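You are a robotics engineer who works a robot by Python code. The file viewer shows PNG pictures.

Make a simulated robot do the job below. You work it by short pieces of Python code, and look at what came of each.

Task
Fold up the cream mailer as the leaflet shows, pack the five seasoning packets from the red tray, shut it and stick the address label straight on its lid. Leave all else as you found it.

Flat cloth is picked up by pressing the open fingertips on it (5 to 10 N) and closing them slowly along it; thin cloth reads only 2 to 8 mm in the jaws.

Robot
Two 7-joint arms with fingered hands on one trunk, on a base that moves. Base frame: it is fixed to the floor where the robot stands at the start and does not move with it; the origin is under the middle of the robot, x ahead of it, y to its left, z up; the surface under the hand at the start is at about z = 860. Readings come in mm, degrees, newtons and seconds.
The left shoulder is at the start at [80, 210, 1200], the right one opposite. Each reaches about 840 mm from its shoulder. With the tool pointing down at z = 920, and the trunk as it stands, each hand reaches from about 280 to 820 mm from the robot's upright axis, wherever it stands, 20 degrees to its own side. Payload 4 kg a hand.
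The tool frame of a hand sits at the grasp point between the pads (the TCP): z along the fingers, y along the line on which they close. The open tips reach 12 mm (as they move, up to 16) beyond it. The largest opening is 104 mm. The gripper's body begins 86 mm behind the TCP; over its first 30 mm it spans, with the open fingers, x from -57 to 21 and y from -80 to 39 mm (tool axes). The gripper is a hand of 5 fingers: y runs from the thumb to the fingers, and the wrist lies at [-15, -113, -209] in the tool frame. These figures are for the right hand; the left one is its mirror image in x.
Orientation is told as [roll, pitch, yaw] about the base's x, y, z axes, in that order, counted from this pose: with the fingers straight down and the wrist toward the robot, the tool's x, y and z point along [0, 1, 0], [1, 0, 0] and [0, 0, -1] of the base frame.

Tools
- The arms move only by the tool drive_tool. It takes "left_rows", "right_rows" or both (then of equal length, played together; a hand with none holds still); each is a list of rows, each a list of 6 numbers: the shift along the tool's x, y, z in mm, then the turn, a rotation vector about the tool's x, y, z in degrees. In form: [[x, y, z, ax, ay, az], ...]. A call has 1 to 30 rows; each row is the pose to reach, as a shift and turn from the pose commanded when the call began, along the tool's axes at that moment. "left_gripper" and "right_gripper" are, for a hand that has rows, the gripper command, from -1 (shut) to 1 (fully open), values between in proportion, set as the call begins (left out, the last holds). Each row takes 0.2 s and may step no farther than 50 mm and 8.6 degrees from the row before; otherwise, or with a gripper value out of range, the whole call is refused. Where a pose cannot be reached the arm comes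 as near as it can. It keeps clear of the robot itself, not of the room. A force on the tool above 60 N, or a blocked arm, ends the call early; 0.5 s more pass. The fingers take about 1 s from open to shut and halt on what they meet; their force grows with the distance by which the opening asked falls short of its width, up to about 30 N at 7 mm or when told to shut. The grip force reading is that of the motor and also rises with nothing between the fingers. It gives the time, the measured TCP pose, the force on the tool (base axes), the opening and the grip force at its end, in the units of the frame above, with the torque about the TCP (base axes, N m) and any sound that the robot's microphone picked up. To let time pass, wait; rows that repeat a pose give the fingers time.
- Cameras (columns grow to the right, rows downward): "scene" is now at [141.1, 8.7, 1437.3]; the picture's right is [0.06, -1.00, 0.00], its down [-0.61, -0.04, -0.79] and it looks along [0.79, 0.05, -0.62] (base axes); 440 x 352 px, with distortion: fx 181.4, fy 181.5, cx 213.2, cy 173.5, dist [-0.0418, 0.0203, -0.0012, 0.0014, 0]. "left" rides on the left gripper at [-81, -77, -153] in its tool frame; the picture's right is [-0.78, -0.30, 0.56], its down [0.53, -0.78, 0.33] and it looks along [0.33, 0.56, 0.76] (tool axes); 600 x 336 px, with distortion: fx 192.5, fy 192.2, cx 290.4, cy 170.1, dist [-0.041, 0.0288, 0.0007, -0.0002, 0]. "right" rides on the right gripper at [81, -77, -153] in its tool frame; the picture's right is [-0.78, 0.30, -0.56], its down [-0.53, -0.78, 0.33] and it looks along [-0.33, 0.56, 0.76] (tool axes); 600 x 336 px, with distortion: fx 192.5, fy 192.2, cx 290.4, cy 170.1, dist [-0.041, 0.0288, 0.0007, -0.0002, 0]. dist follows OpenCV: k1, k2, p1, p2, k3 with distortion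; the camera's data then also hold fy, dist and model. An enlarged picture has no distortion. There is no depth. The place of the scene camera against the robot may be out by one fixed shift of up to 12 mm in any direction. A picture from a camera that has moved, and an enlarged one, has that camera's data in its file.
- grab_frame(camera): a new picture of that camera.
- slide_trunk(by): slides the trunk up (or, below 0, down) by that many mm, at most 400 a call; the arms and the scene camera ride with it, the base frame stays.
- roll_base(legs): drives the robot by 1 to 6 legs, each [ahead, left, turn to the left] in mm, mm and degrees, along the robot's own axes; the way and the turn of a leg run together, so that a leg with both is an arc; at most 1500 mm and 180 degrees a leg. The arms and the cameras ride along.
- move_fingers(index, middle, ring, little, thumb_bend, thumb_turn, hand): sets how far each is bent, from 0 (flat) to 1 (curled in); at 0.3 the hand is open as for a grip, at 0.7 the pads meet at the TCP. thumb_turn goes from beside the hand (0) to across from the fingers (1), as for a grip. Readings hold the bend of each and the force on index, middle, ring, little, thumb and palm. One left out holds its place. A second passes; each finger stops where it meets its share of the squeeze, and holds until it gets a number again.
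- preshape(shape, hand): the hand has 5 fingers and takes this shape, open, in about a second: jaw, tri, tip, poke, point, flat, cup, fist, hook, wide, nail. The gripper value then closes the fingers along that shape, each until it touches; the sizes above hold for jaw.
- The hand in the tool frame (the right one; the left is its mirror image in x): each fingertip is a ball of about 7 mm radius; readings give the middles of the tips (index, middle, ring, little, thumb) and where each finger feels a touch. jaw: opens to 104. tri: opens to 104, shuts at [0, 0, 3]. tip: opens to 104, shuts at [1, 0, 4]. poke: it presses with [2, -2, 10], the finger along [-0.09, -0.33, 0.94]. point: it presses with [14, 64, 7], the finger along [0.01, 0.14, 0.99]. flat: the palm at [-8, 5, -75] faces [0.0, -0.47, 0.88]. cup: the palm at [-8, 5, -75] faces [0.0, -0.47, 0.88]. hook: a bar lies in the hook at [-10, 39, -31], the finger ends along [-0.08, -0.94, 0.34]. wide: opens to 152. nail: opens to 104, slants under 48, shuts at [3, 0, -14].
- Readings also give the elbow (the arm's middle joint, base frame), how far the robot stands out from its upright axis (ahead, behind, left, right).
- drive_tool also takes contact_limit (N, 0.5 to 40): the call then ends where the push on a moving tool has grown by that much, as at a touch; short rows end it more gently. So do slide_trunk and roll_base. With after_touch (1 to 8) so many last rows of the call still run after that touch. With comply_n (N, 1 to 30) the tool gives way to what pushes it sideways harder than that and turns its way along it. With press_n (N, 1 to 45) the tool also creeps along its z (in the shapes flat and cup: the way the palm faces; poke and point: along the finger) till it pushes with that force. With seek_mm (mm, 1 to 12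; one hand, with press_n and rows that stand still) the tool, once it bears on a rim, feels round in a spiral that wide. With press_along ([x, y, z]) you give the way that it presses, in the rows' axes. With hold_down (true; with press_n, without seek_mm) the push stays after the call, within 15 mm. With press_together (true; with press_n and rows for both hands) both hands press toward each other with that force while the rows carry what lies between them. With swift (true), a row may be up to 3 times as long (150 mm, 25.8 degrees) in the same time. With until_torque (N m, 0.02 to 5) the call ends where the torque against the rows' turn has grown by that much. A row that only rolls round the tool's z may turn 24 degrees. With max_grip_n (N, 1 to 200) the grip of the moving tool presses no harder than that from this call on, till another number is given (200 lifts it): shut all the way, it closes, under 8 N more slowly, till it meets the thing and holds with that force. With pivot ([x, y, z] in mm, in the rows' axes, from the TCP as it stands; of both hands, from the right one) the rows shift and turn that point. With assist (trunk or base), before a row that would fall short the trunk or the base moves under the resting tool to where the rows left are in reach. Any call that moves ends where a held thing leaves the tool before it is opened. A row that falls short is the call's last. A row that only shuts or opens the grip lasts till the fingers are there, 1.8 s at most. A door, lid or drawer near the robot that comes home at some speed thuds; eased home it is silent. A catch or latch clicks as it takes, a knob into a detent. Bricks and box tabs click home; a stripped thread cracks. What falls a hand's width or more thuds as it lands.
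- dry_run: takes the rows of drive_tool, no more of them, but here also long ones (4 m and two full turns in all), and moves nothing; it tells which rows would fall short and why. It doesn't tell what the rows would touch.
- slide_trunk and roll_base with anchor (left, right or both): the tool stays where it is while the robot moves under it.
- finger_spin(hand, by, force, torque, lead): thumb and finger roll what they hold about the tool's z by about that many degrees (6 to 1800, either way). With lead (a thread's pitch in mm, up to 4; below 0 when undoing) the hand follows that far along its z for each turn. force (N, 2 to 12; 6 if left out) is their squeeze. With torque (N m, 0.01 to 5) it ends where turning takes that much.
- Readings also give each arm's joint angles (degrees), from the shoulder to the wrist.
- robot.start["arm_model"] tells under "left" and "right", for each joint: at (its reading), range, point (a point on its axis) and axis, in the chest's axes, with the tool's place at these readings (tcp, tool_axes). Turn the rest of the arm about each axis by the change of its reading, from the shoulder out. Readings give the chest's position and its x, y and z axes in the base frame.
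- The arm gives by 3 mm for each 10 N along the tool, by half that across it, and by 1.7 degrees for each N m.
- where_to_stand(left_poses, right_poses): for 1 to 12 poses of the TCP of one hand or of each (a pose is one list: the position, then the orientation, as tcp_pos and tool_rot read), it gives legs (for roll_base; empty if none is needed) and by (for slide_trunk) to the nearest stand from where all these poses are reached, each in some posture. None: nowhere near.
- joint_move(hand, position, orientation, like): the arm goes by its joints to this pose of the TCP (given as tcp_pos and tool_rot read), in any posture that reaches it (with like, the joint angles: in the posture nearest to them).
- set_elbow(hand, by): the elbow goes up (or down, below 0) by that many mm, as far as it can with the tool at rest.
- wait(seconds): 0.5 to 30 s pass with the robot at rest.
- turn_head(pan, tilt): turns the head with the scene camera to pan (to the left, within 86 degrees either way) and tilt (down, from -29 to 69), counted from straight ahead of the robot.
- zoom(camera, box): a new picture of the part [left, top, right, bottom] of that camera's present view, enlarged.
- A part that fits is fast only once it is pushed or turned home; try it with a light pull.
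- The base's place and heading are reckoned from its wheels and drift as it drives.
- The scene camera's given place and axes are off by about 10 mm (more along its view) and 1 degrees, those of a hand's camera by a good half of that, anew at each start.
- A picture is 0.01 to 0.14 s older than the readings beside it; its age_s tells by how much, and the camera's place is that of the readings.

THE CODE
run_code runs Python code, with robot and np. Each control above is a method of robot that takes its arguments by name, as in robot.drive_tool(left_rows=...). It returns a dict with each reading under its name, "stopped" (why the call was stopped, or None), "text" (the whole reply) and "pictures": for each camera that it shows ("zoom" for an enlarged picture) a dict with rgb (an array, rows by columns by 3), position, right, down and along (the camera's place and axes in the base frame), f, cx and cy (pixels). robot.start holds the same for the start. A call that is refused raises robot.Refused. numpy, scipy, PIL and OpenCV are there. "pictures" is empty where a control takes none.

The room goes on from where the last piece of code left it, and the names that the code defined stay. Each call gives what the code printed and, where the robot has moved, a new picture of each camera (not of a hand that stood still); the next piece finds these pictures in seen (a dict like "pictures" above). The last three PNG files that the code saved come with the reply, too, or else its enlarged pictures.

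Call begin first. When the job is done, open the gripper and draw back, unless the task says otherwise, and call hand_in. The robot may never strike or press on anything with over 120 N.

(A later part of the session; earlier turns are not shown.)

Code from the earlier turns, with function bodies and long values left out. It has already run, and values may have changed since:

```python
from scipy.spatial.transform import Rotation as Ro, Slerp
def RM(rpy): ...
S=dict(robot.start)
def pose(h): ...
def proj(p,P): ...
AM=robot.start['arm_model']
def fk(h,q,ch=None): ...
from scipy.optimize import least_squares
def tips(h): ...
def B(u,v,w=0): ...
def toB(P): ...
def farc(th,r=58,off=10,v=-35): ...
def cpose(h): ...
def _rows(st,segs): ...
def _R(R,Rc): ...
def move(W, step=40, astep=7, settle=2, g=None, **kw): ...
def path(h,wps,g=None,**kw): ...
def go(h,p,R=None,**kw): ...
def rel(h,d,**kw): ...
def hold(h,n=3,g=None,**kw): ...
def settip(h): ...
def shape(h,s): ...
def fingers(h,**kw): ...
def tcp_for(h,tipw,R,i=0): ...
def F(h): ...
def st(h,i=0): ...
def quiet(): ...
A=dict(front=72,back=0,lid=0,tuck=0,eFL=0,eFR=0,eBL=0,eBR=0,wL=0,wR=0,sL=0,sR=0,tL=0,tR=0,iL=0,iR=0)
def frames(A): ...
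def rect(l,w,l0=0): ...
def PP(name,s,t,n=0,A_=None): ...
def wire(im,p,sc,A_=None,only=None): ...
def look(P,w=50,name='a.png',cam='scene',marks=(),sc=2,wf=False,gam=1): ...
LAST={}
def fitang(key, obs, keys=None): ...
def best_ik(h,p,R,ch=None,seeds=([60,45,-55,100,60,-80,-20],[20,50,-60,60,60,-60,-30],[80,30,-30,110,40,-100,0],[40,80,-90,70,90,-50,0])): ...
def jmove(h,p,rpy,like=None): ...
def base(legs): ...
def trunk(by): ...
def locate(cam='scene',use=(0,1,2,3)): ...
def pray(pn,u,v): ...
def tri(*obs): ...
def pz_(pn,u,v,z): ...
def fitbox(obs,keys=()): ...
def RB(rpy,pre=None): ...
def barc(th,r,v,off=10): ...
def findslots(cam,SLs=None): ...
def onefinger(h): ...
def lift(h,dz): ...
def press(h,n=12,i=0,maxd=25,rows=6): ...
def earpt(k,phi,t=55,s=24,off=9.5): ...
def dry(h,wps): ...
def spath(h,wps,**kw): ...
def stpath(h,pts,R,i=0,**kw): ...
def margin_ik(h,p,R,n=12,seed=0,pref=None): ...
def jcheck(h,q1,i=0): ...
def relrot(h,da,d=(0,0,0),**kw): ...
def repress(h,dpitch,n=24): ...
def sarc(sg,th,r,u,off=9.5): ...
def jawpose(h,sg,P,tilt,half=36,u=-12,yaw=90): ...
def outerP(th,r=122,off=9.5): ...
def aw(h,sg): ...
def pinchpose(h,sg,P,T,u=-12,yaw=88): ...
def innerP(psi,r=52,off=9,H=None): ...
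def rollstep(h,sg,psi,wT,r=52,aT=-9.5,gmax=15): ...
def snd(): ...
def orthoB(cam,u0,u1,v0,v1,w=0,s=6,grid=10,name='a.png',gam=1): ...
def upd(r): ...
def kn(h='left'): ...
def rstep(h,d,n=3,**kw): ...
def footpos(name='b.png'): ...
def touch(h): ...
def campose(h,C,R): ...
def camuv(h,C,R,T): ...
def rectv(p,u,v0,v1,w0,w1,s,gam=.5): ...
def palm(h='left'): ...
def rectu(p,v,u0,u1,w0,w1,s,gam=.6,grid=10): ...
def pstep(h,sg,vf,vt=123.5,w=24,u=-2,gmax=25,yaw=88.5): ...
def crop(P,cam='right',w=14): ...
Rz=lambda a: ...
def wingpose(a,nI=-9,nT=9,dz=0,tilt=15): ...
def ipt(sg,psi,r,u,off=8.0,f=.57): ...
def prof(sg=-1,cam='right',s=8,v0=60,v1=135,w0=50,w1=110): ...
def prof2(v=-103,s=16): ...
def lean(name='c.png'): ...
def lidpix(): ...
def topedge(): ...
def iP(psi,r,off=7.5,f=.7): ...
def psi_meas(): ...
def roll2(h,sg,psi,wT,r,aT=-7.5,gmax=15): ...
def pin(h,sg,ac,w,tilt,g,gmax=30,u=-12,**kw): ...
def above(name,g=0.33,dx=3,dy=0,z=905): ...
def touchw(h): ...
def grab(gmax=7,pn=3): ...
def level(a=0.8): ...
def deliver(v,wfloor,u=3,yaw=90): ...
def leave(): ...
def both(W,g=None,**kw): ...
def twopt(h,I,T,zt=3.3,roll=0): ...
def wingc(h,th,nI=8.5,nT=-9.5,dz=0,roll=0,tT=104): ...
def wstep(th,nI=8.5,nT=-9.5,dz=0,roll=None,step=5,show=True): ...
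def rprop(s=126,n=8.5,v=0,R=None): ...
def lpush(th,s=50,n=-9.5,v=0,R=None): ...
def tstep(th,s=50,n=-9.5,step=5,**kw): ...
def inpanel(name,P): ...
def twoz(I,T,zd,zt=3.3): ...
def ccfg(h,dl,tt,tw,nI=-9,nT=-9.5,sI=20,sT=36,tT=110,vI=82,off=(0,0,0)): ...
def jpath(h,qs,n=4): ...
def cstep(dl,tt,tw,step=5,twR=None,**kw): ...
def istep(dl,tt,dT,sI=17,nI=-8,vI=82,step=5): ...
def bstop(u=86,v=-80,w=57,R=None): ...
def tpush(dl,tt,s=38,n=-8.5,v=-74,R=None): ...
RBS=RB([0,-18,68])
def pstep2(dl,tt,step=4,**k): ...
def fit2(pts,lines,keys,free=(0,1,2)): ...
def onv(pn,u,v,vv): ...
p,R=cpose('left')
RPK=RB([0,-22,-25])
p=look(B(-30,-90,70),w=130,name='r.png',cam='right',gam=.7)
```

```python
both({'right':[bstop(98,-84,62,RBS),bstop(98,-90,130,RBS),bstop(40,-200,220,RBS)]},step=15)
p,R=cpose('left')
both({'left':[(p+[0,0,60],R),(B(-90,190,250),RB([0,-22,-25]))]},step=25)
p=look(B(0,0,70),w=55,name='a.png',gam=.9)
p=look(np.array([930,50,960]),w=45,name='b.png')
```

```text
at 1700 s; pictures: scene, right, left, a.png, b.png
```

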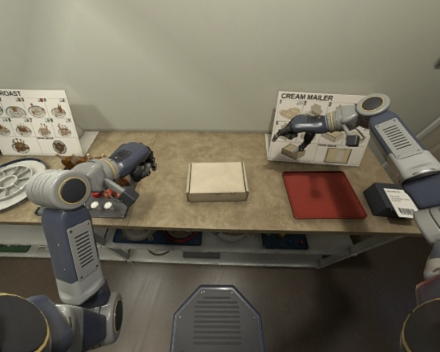

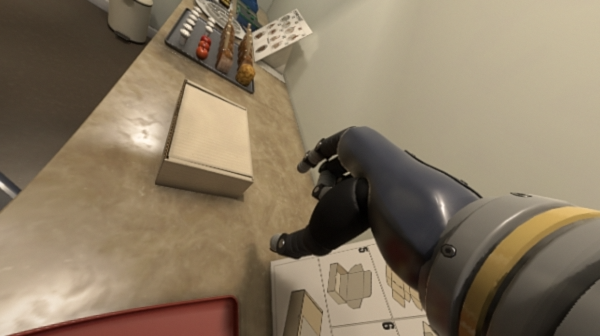

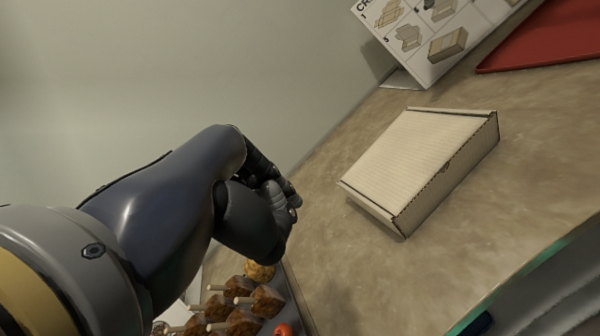

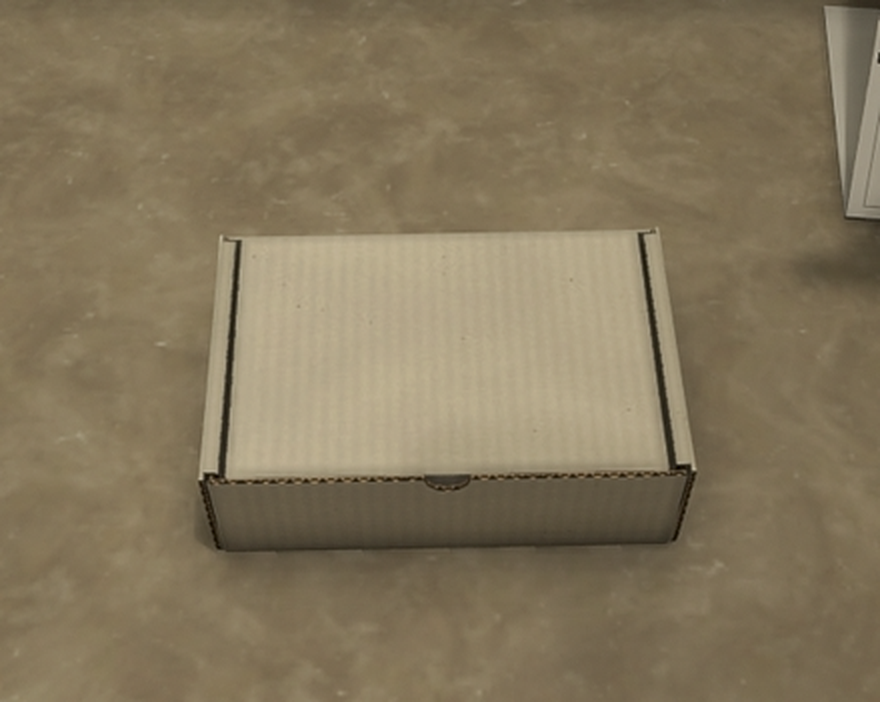

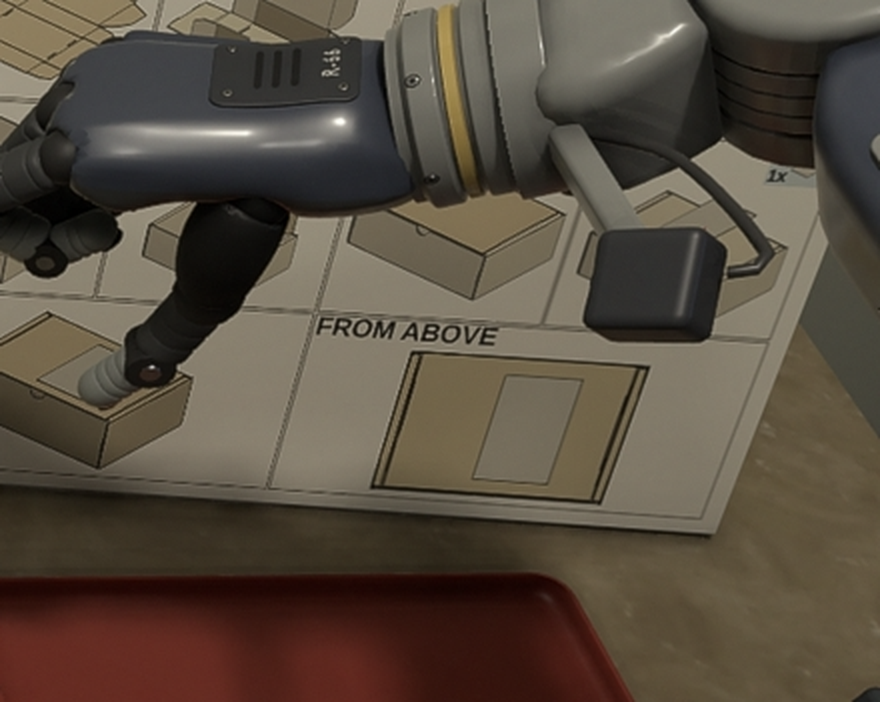

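```python
A.update(lid=90,tuck=88,back=90,front=90)
fit2([('a','sL',71,-76,-1.5,199,474),('a','sR',71,-76,-1.5,697,466),('a','sL',71,76,-1.5,220,236),('a','sR',71,76,-1.5,659,229),('a','sL',0,-76,-1.5,217,549),('a','sR',0,-76,-1.5,678,541)],[],[])
both({'right':[(np.array([690,320,1130.]),RM([0,-25,25]))]},step=25)
base([[0,-340,0]])
print(S['robot x, y, heading'])
upd(robot.turn_head(pan=-28,tilt=55))
p=look(np.array([690,-130,915]),w=40,name='a.png')
```

```text
BOX [793.2 545.7] 1.65 {} res [ 2.7  3.1 -2.6  2.4  2.8 -1.2 -1.6 -1.9  2.4 -0.7 -3.5 -0.7]
[233.8, 194.9, 0.9] None
[233.8, 194.9, 0.9]
at 1707 s; pictures: scene, right, left, a.png
```

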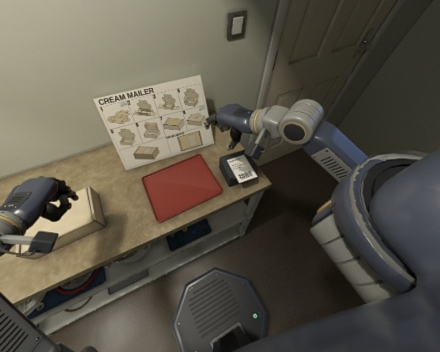

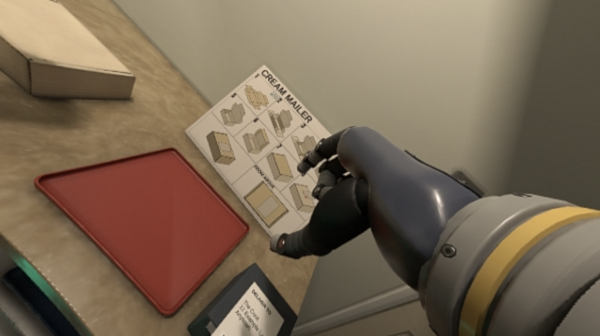

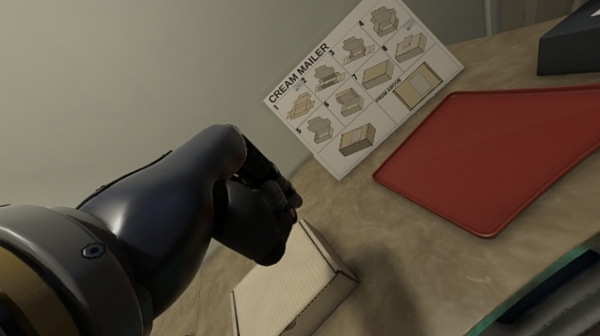

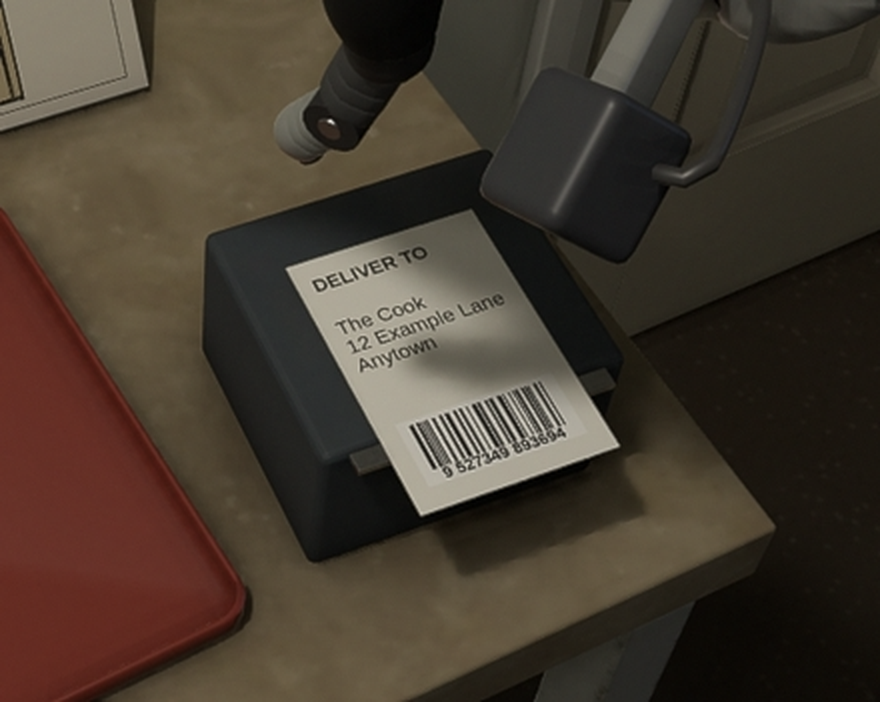

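```python
both({'right':[(np.array([740,-190,1070.]),RM([0,-5,5]))]},step=25)
p=look(np.array([680,-130,920]),w=110,name='r.png',cam='right')
both({'left':[(np.array([600,200,1060.]),RM([0,-30,-50]))]},step=25)
p=look(np.array([670,-110,905]),w=50,name='l.png',cam='left',gam=.7)
```

```text
at 1712 s; pictures: scene, right, left, r.png, l.png
```

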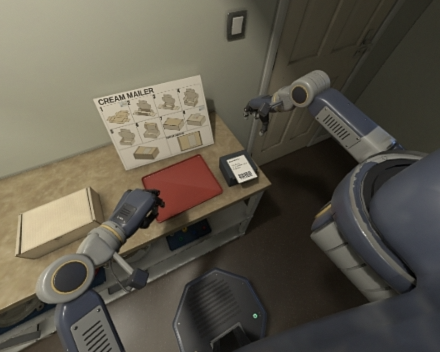

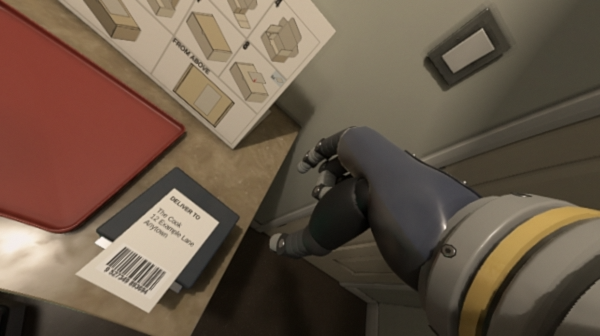

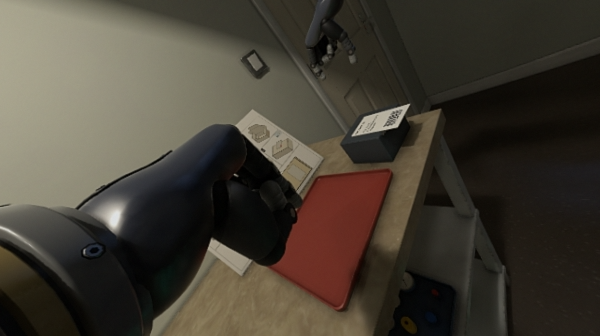

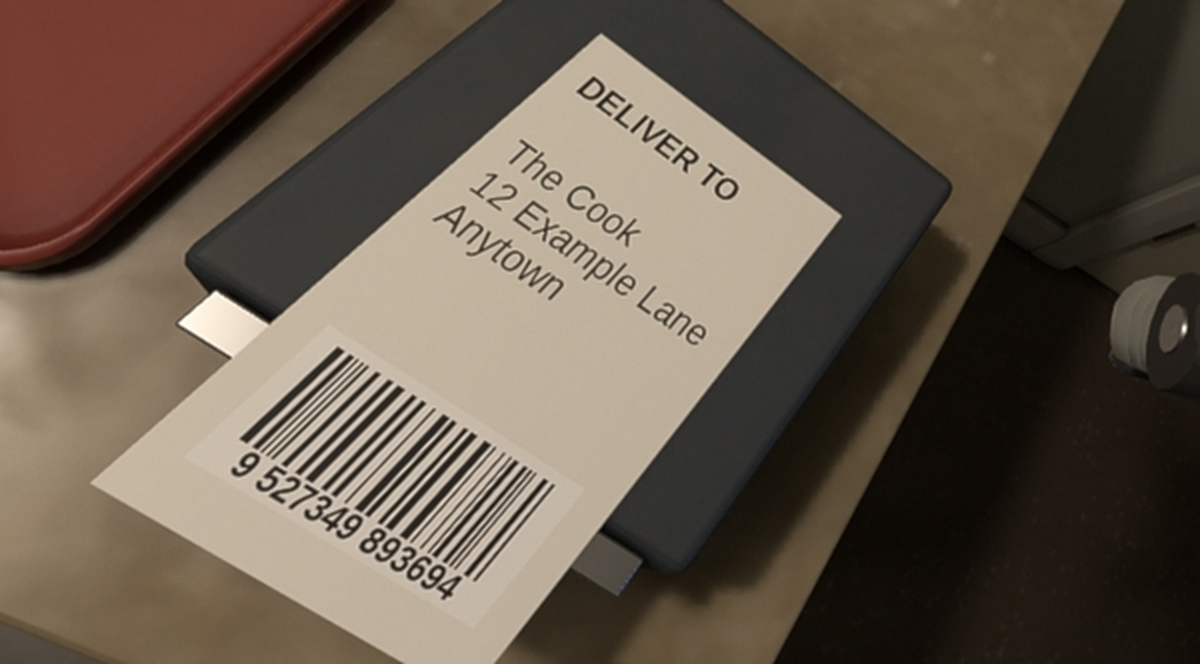

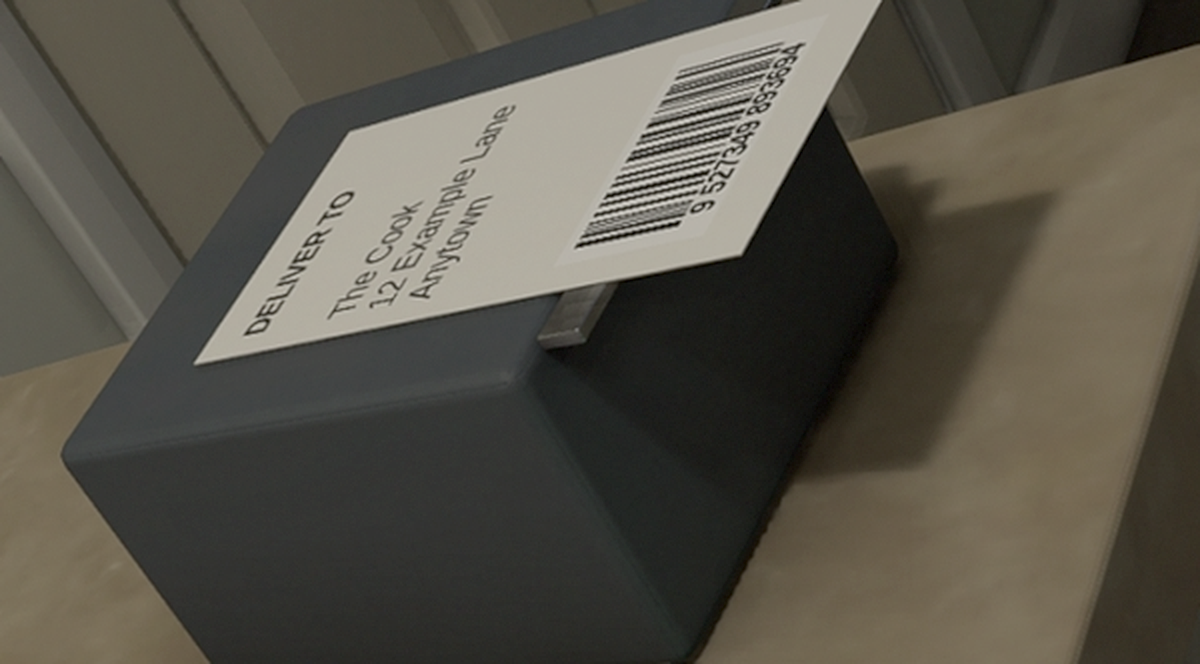

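```python
FLc=tri(('a',420,516),('r',91,483),('l',743,256)); print('FL',FLc)
BLc=tri(('a',286,268),('r',601,34),('l',194,364)); print('BL',BLc)
BRc=tri(('a',472,209),('r',842,215),('l',350,130)); print('BR',BRc)
print('FR',pz_('a',620,447,FLc[0][2]))
print('barFL',tri(('a',357,472),('r',177,323),('l',586,337)),'barBL',tri(('a',350,456),('r',215,291),('l',538,339)))
print('block FL top',tri(('a',322,462),('r',187,260),('l',515,383)),'BL top',tri(('a',208,238),('l',63,457)))
print('hand only',tri(('r',91,483),('l',743,256)),tri(('r',601,34),('l',194,364)),tri(('r',842,215),('l',350,130)))
```

```text
FL (array([621.6, -76.7, 936.2]), np.float64(0.7))
BL (array([735.3, -87.9, 937.6]), np.float64(0.9))
BR (array([ 727.3, -163.5,  938.5]), np.float64(1.1))
FR [ 613.9 -154.   936.2]
barFL (array([647.1, -67.3, 934.4]), np.float64(1.0)) barBL (array([654.2, -67.9, 935.8]), np.float64(0.7))
block FL top (array([657.1, -59.4, 933.4]), np.float64(0.4)) BL top (array([765. , -71.6, 933. ]), np.float64(0.1))
hand only (array([621.5, -76.3, 936. ]), np.float64(0.3)) (array([735.2, -87.4, 937.3]), np.float64(0.0)) (array([ 727.2, -162.8,  938.3]), np.float64(0.4))
at 1712 s; pictures: none, as the robot has not moved
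```

```python
def Rup(yaw,pitch=0,roll=0):
    M=np.c_[[0,-1,0],[0,0,-1],[1,0,0]].astype(float)
    return Ro.from_euler('ZYX',[yaw,pitch,roll],degrees=True).as_matrix()@M
LF=np.array([617.8,-115.3,936.3]); LY=-5.6
print(S['chest position'])
ch=np.array(S['chest position'])
for h in ('right','left'):
  for dx,dy,dz in ((380,-200,-385),(480,-200,-385),(480,-100,-300),(560,-200,-300),(560,-100,-250),(560,0,-250),(560,-300,-250),(620,-200,-200)):
    p=ch+[dx,dy*(1 if h=='right' else -1),dz]
    s=margin_ik(h,p,Rup(LY*(1 if h=='right' else -1),4),n=10)
    print(h,dx,dy,dz,[(round(float(m),2),q.round(0).tolist()) for m,q in s][:2])
  break
```

```text
[237.1, 197.3, 1321.5]
right 380 -200 -385 [(0.69, [-47.0, -37.0, 11.0, 117.0, -36.0, -50.0, -117.0]), (0.74, [-32.0, -35.0, 4.0, 117.0, -35.0, -45.0, -127.0])]
right 480 -200 -385 [(0.88, [70.0, 47.0, -129.0, 106.0, -15.0, -63.0, -94.0]), (0.88, [-19.0, -14.0, 6.0, 106.0, -19.0, -46.0, -152.0])]
right 480 -100 -300 [(0.72, [49.0, 23.0, -100.0, 112.0, -20.0, -83.0, -119.0]), (0.77, [35.0, 55.0, -111.0, 112.0, 0.0, -89.0, -87.0])]
right 560 -200 -300 [(0.69, [57.0, 49.0, -102.0, 105.0, 4.0, -68.0, -113.0]), (0.84, [58.0, 21.0, -79.0, 105.0, -6.0, -67.0, -144.0])]
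right 560 -100 -250 [(0.72, [30.0, 66.0, -99.0, 104.0, 16.0, -83.0, -93.0]), (0.75, [24.0, 31.0, -65.0, 104.0, -9.0, -85.0, -129.0])]
right 560 0 -250 [(0.75, [7.0, 74.0, -100.0, 91.0, 25.0, -86.0, -81.0]), (0.77, [-7.0, 34.0, -46.0, 91.0, -18.0, -89.0, -123.0])]
right 560 -300 -250 [(0.71, [71.0, 70.0, -105.0, 110.0, 23.0, -56.0, -115.0]), (0.78, [75.0, 52.0, -93.0, 110.0, 20.0, -62.0, -135.0])]
right 620 -200 -200 [(0.64, [45.0, 76.0, -94.0, 101.0, 30.0, -69.0, -108.0]), (0.71, [44.0, 61.0, -81.0, 101.0, 21.0, -76.0, -122.0])]
at 1712 s; pictures: none, as the robot has not moved
```

```python
both({'right':[(np.array([720,-130,1110.]),Rup(0,50,-180))],'left':[(np.array([640,380,1120.]),RM([0,-25,-25]))]},step=25)
base([[-115,-50,0]])
shape('right','tri')
P1=np.array([590,-130,1080.])
wps=[(P1,Rup(0,45,-135)),(P1,Rup(0,40,-90)),(P1,Rup(-3,30,-45)),(P1,Rup(-5.6,25,0))]
print(dry('right',wps))
```

```text
[119.0, 144.4, 0.7] None
True
at 1718 s; pictures: scene, right, left
```

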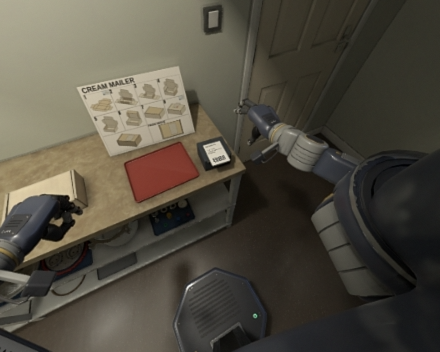

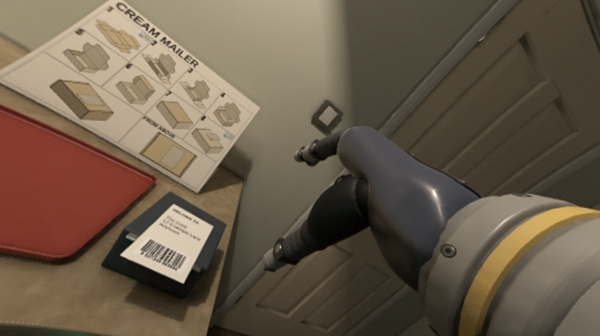

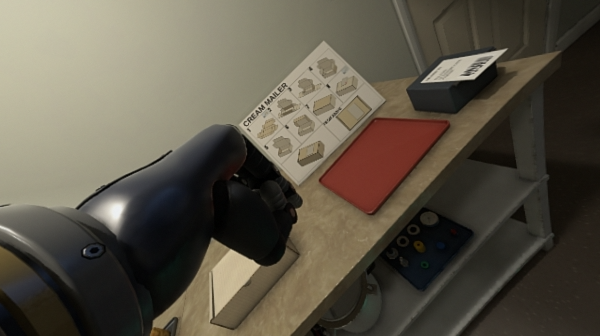

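```python
both({'right':wps},g={'right':-1},step=25,max_grip_n=10)
print(S['right_joint angles'],S['right_elbow'],S['right_fingertips'],S['right_bend'],S['right_width'])
move({'right':[cpose('right')]},g={'right':-.55},settle=5)
print(S['right_fingertips'],S['right_width'])
upd(robot.turn_head(pan=-25,tilt=45))
p=look(P1,w=60,name='a.png')
p=look(P1,w=70,name='l.png',cam='left',gam=.7)
```

```text
[-5.3, 18.2, 16.7, 123.0, -3.0, -112.6, 172.9] [275.8, -53.3, 1032.1] [[9.5, 2.0, 3.9], [-8.9, 1.8, 4.8], [-25.0, -4.7, -64.7], [-37.0, -5.2, -70.6], [-0.3, -3.1, 1.9]] [0.71, 0.71, 1.0, 1.0, 0.7, 1.0] 0.0
[[7.9, 18.9, 4.3], [-8.6, 19.1, 3.8], [-25.1, -7.2, -55.4], [-36.4, -8.1, -61.9], [0.1, -19.0, 3.6]] 23.2
at 1728 s; pictures: scene, right, a.png, l.png
```

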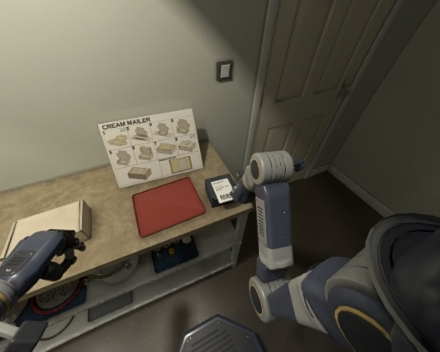

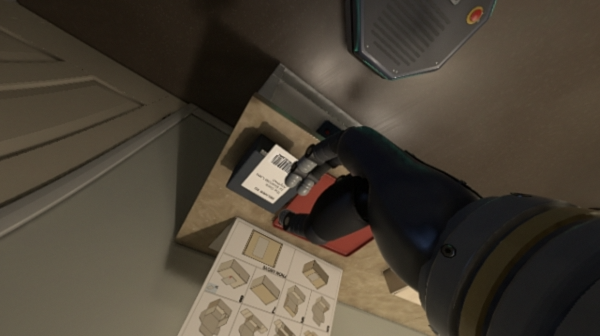

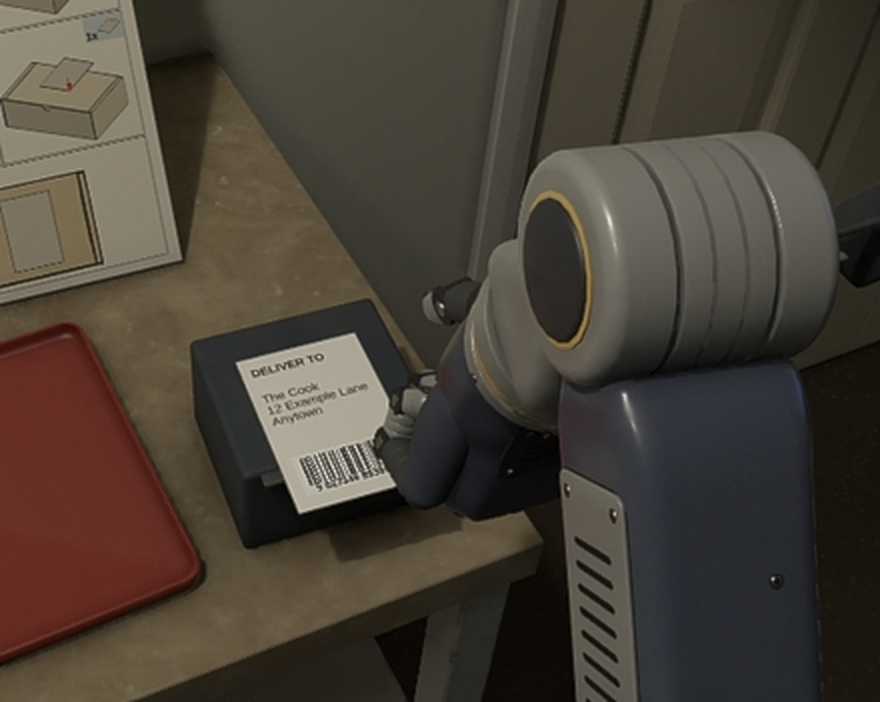

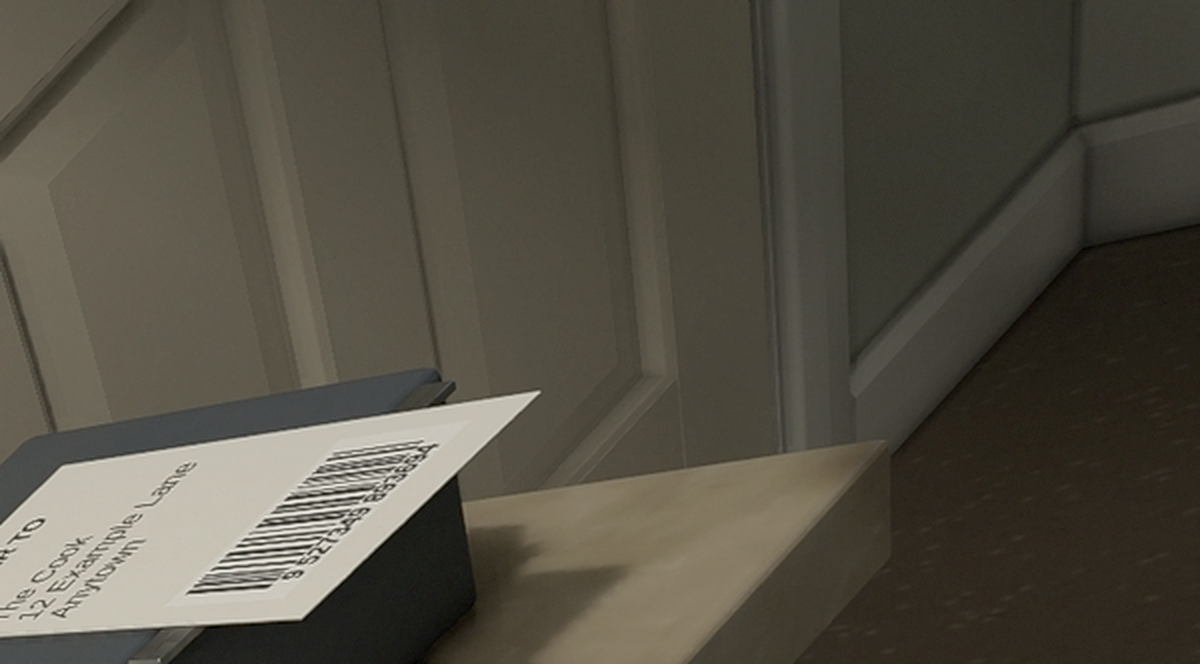

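```python
P2=np.array([570,-110,1070.])
both({'right':[(P1,Rup(-3,30,-45)),(P1,Rup(0,40,-90)),(P1,Rup(0,45,-135)),(P2,Rup(0,50,-180))]},step=25)
print(S['right_joint angles'],S['right_elbow'])
wps=[(P2,Rup(10,45,135)),(P2,Rup(10,35,90)),(P2,Rup(5,20,45)),(P2+[0,0,-50],Rup(-5.6,8,0))]
print(dry('right',wps))
print([(round(float(m),2),q.round(0).tolist()) for m,q in margin_ik('right',*wps[-1],n=12)])
```

```text
right hand would fall short: row 4 (row 4: joint 3, 7 at its end (1 is at the shoulder); short by 4.0 mm and 37.0 degrees; another posture of the arm reaches the last pose; with assist the robot looks for a place from which the rows are in reach)
Traceback (most recent call last):
  File "code261", line 2, in <module>
    both({'right':[(P1,Rup(-3,30,-45)),(P1,Rup(0,40,-90)),(P1,Rup(0,45,-135)),(P2,Rup(0,50,-180))]},step=25)
    ~~~~^^^^^^^^^^^^^^^^^^^^^^^^^^^^^^^^^^^^^^^^^^^^^^^^^^^^^^^^^^^^^^^^^^^^^^^^^^^^^^^^^^^^^^^^^^^^^^^^^^^^
  File "code193", line 13, in both
    if not dry(h,W[h]): raise RuntimeError('reach '+h)
                        ^^^^^^^^^^^^^^^^^^^^^^^^^^^^^^
RuntimeError: reach right
at 1728 s; pictures: scene
```

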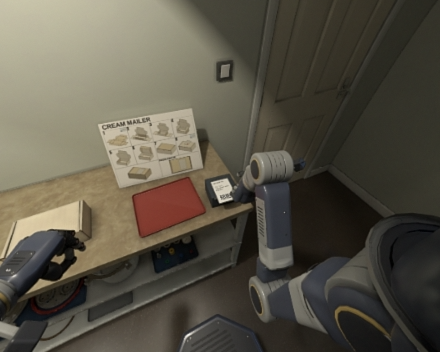

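```python
def near_ik(h,p,R,q0):
    rg=np.array(AM[h]['range']); mid=rg.mean(1); half=(rg[:,1]-rg[:,0])/2
    def f(q):
        pp,RR_,_=fk(h,q); return np.r_[pp-p,3*np.degrees(Ro.from_matrix(RR_@R.T).as_rotvec()),.5*((q-mid)/half)**6,.002*(q-q0)]
    s=least_squares(f,np.clip(q0,rg[:,0]+1,rg[:,1]-1),bounds=(rg[:,0],rg[:,1])); return s.x.round(0),np.linalg.norm(f(s.x)[:6]).round(1),fk(h,s.x)[2][3].round(0)
qn=np.array(S['right_joint angles'])
for p,R in ((LF+[10,0,0],Rup(-5.6,0)),(LF+[10,0,40],Rup(-5.6,14)),(LF+[10,100,20],Rup(0,14)),(LF+[100,0,20],Rup(0,14)),(LF+[10,-100,20],Rup(0,14))):
    print(dry('right',[(np.array([560,-115,950.]),Rup(-5.6,5)),(p,R)]),near_ik('right',p,R,qn))
```

```text
True (array([ 79., -25., -51., 102.,  10., -39., 142.]), np.float64(0.0), array([ 159.,   68., 1054.]))
True (array([-68.,  46., 109., 110., -15., -63., 131.]), np.float64(0.0), array([ 264.,  148., 1117.]))
True (array([ 91., -41., -71., 106., -20., -56., 150.]), np.float64(0.0), array([ 185.,  136., 1097.]))
True (array([-48.,  41.,  87.,  90., -15., -62., 135.]), np.float64(0.0), array([ 316.,   97., 1093.]))
True (array([-43.,  20.,  87., 102.,   9., -75., 132.]), np.float64(0.0), array([ 262.,   18., 1037.]))
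at 1728 s; pictures: scene
```

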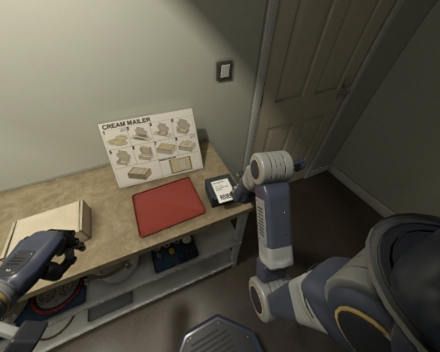

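```python
RLB=Rup(LY,0); dL=RLB[:,2]
both({'right':[(np.array([550,-110,980.]),Rup(LY,12)),(LF-45*dL,RLB)]},step=20)
print(S['right_joint angles'],S['right_elbow'],tips('right'))
p=look(LF+20*dL,w=45,name='a.png')
p=look(LF+20*dL,w=110,name='r.png',cam='right',gam=.8)
p=look(LF-10*dL,w=45,name='l.png',cam='left',gam=.7)
```

```text
[-101.6, 38.7, 143.6, 109.3, 24.7, -40.9, 116.6] [148.8, 128.1, 1101.1] [[ 574.2 -120.4  917.1]
 [ 575.3 -103.9  916.9]
 [ 518.   -81.7  943.1]
 [ 512.6  -69.8  944. ]
 [ 574.3 -112.5  955. ]]
at 1731 s; pictures: scene, right, a.png, r.png, l.png
```

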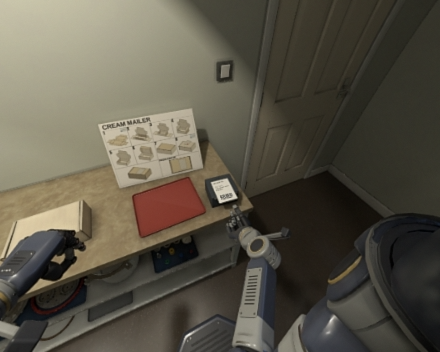

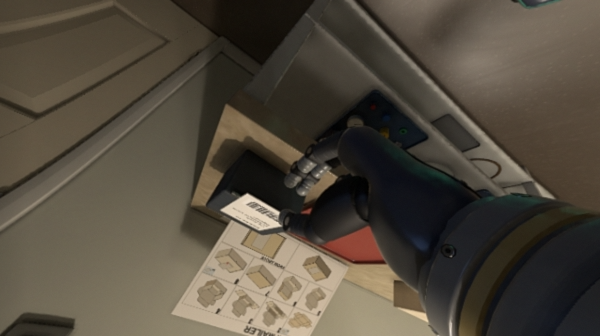

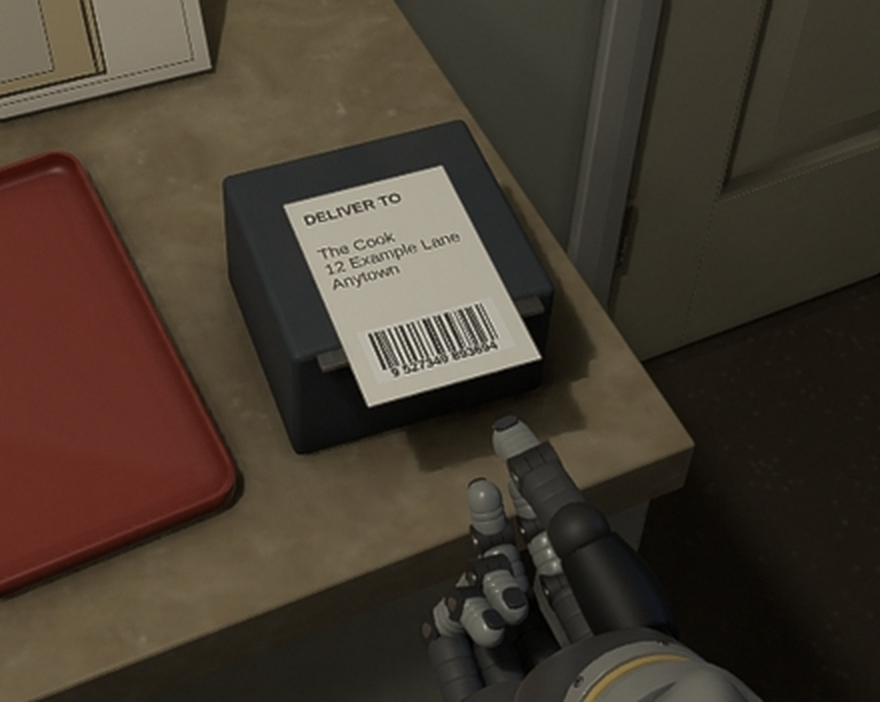

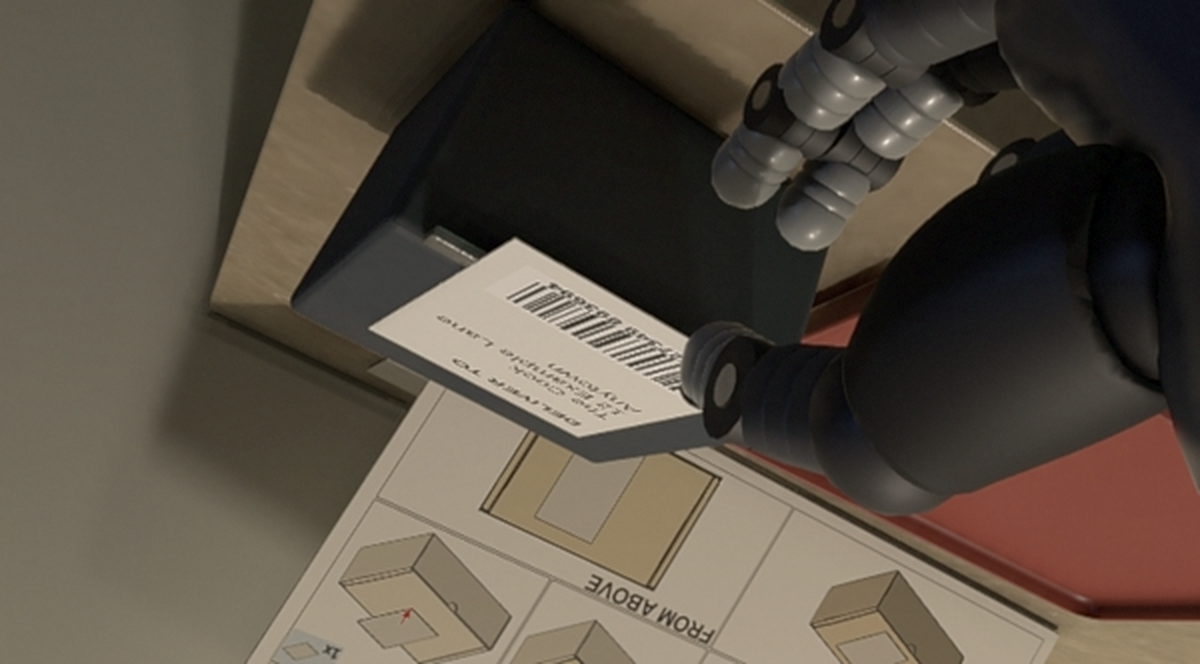

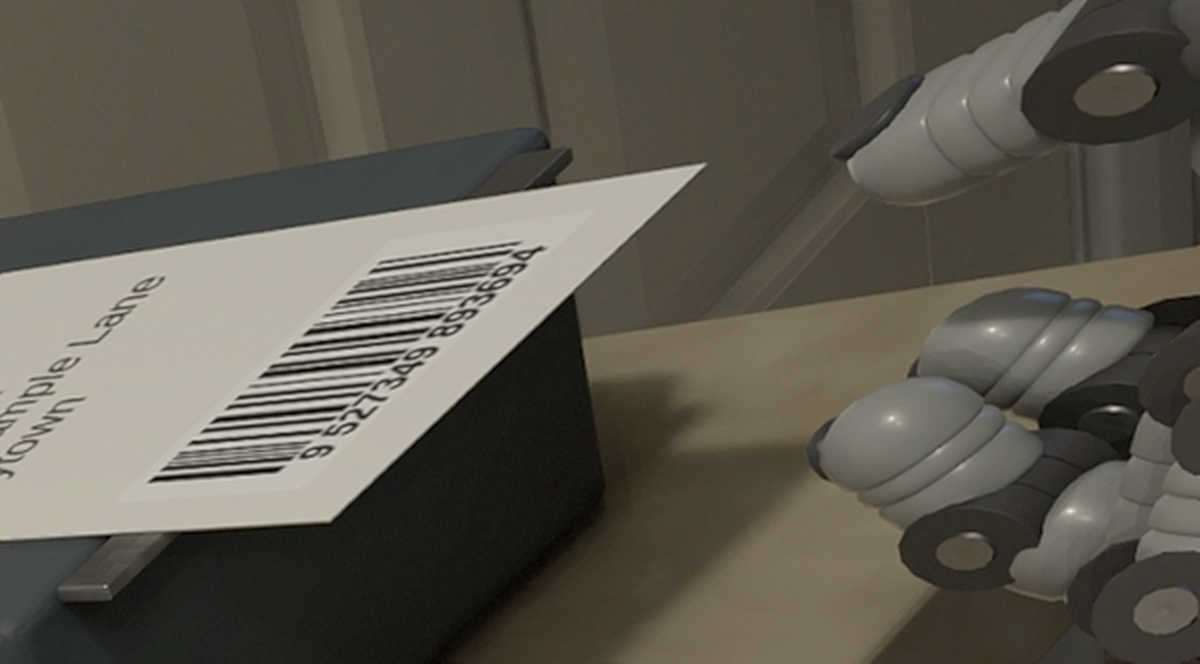

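```python
print('FR',tri(('a',541,358),('r',515,238),('l',707,163)),tri(('r',515,238),('l',707,163)))
print('FL',tri(('a',368,407),('l',332,521)))
print('BL',tri(('a',284,205),('r',579,437)),'BR',tri(('a',442,167),('r',369,328)))
print('thumb',tri(('a',512,436),('r',712,357),('l',890,160)),'middle',tri(('a',485,497),('r',812,215),('l',872,430)),'index',tri(('r',745,172),('l',968,350)))
print(tips('right'))
for pn in 'arl': print(pn,((proj(LAST[pn],tips('right')[[0,1,4]])+.5)*2-.5).round(0).tolist())
```

```text
FR (array([ 614.7, -151. ,  937.4]), np.float64(2.6)) (array([ 614.2, -149.7,  937.2]), np.float64(1.5))
FL (array([623.7, -77.2, 936.2]), np.float64(0.2))
BL (array([736.4, -86.8, 936.8]), np.float64(2.4)) BR (array([ 728.7, -162.5,  936.4]), np.float64(2.3))
thumb (array([ 576.4, -114.2,  955.4]), np.float64(2.5)) middle (array([ 575.3, -104.4,  919.9]), np.float64(3.1)) index (array([ 574.5, -119.9,  918.9]), np.float64(1.8))
[[ 574.2 -120.4  917.1]
 [ 575.3 -103.9  916.9]
 [ 518.   -81.7  943.1]
 [ 512.6  -69.8  944. ]
 [ 574.3 -112.5  955. ]]
a [[515.0, 490.0], [478.0, 503.0], [505.0, 444.0]]
r [[740.0, 170.0], [804.0, 209.0], [713.0, 359.0]]
l [[983.0, 369.0], [899.0, 453.0], [925.0, 164.0]]
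at 1731 s; pictures: none, as the robot has not moved
```

```python
LF=np.array([618.2,-113.5,935.2])
both({'right':[(LF-10*dL,RLB)]},step=10)
both({'right':[(LF+9*dL,RLB)]},step=4)
print(pose('right')[0],S['right_tool_rot'],tips('right')[[0,1,4]],S['right_finger forces'],F('right'),S['right_joint angles'])
p=look(LF+10*dL,w=70,name='r.png',cam='right',gam=.8)
p=look(LF+10*dL,w=45,name='l.png',cam='left',gam=.7)
```

```text
[ 627.1 -112.4  933.6] [78.0, 89.9, -107.6] [[ 630.6 -120.7  914.7]
 [ 631.7 -104.2  914.5]
 [ 630.7 -112.8  952.6]] [0.0, 0.1, 0.0, 0.1, 0.1, 0.0] [ 0.2 -0.  -0.1] [-81.8, 39.0, 126.9, 101.8, 16.5, -42.4, 115.5]
at 1734 s; pictures: scene, right, r.png, l.png
```

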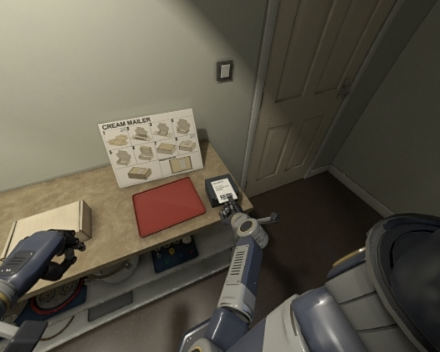

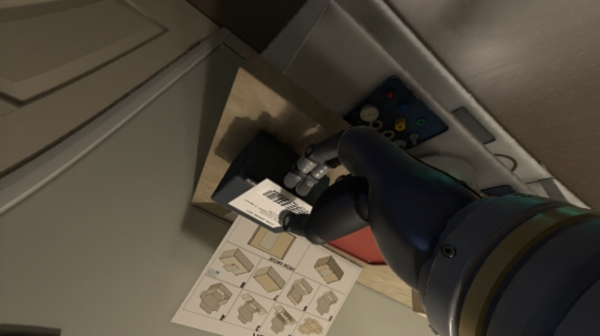

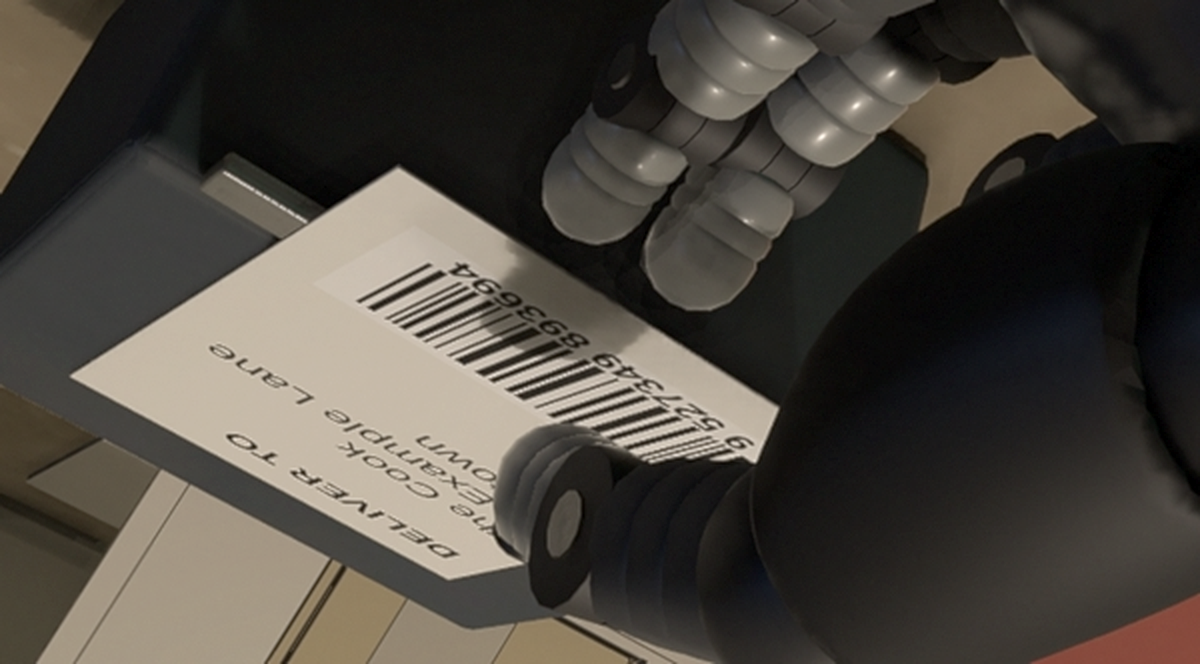

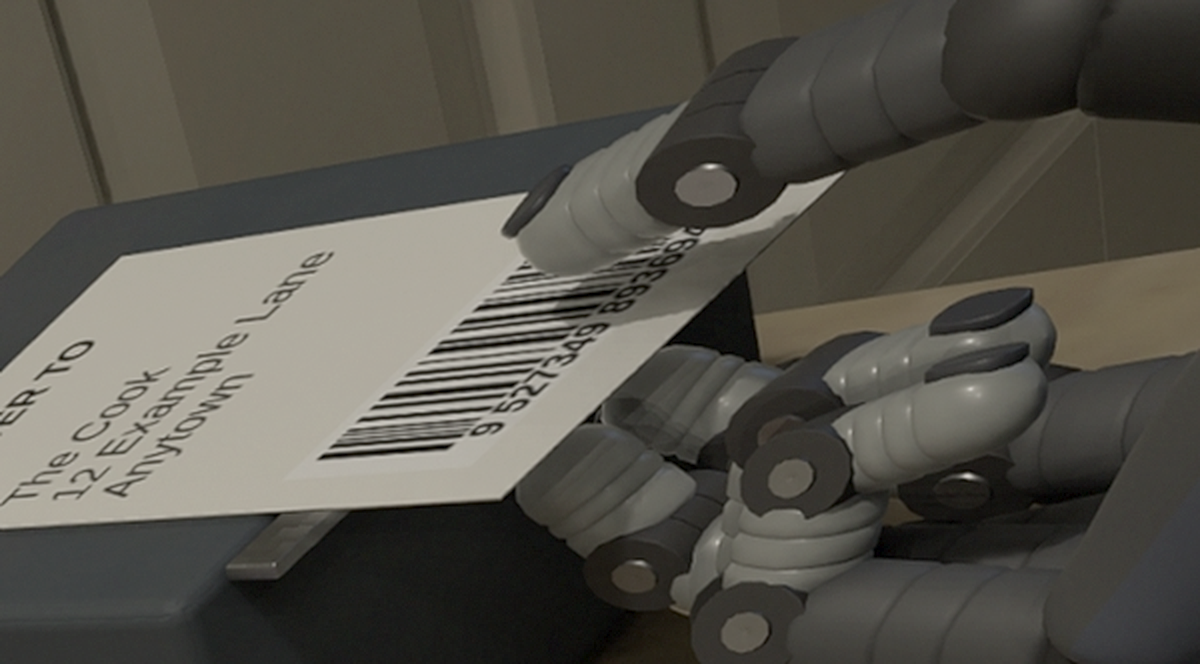

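```python
both({'right':[(LF+9*dL+[0,-1,1],RLB)]},step=2)
print(pose('right')[0])
r=move({'right':[cpose('right')]},g={'right':-1},settle=8,max_grip_n=7)
print(pose('right')[0],S['right_fingertips'],S['right_finger forces'],S['right_width'],S['right_gripper_force'],F('right'),S['right_torque'],S.get('right_touch'))
p=look(LF+30*dL,w=70,name='r.png',cam='right',gam=.8)
p=look(LF+30*dL,w=55,name='l.png',cam='left',gam=.7)
```

```text
[ 628.8 -118.8  937.1]
[ 628.8 -118.7  937. ] [[7.6, 3.1, 3.3], [-8.6, 2.6, 3.5], [-24.8, -5.0, -65.0], [-37.6, -6.3, -70.3], [0.6, -7.2, 2.6]] [3.2, 2.9, 0.0, 0.0, 6.2, 0.1] 0.0 6.9 [ 0.1 -0.1  0.1] [-0.02, -0.01, -0.04] [[7.7, -3.3, 3.1], [-9.4, -1.7, 2.9], None, None, [-0.1, -2.8, 2.5]]
at 1738 s; pictures: scene, right, r.png, l.png
```

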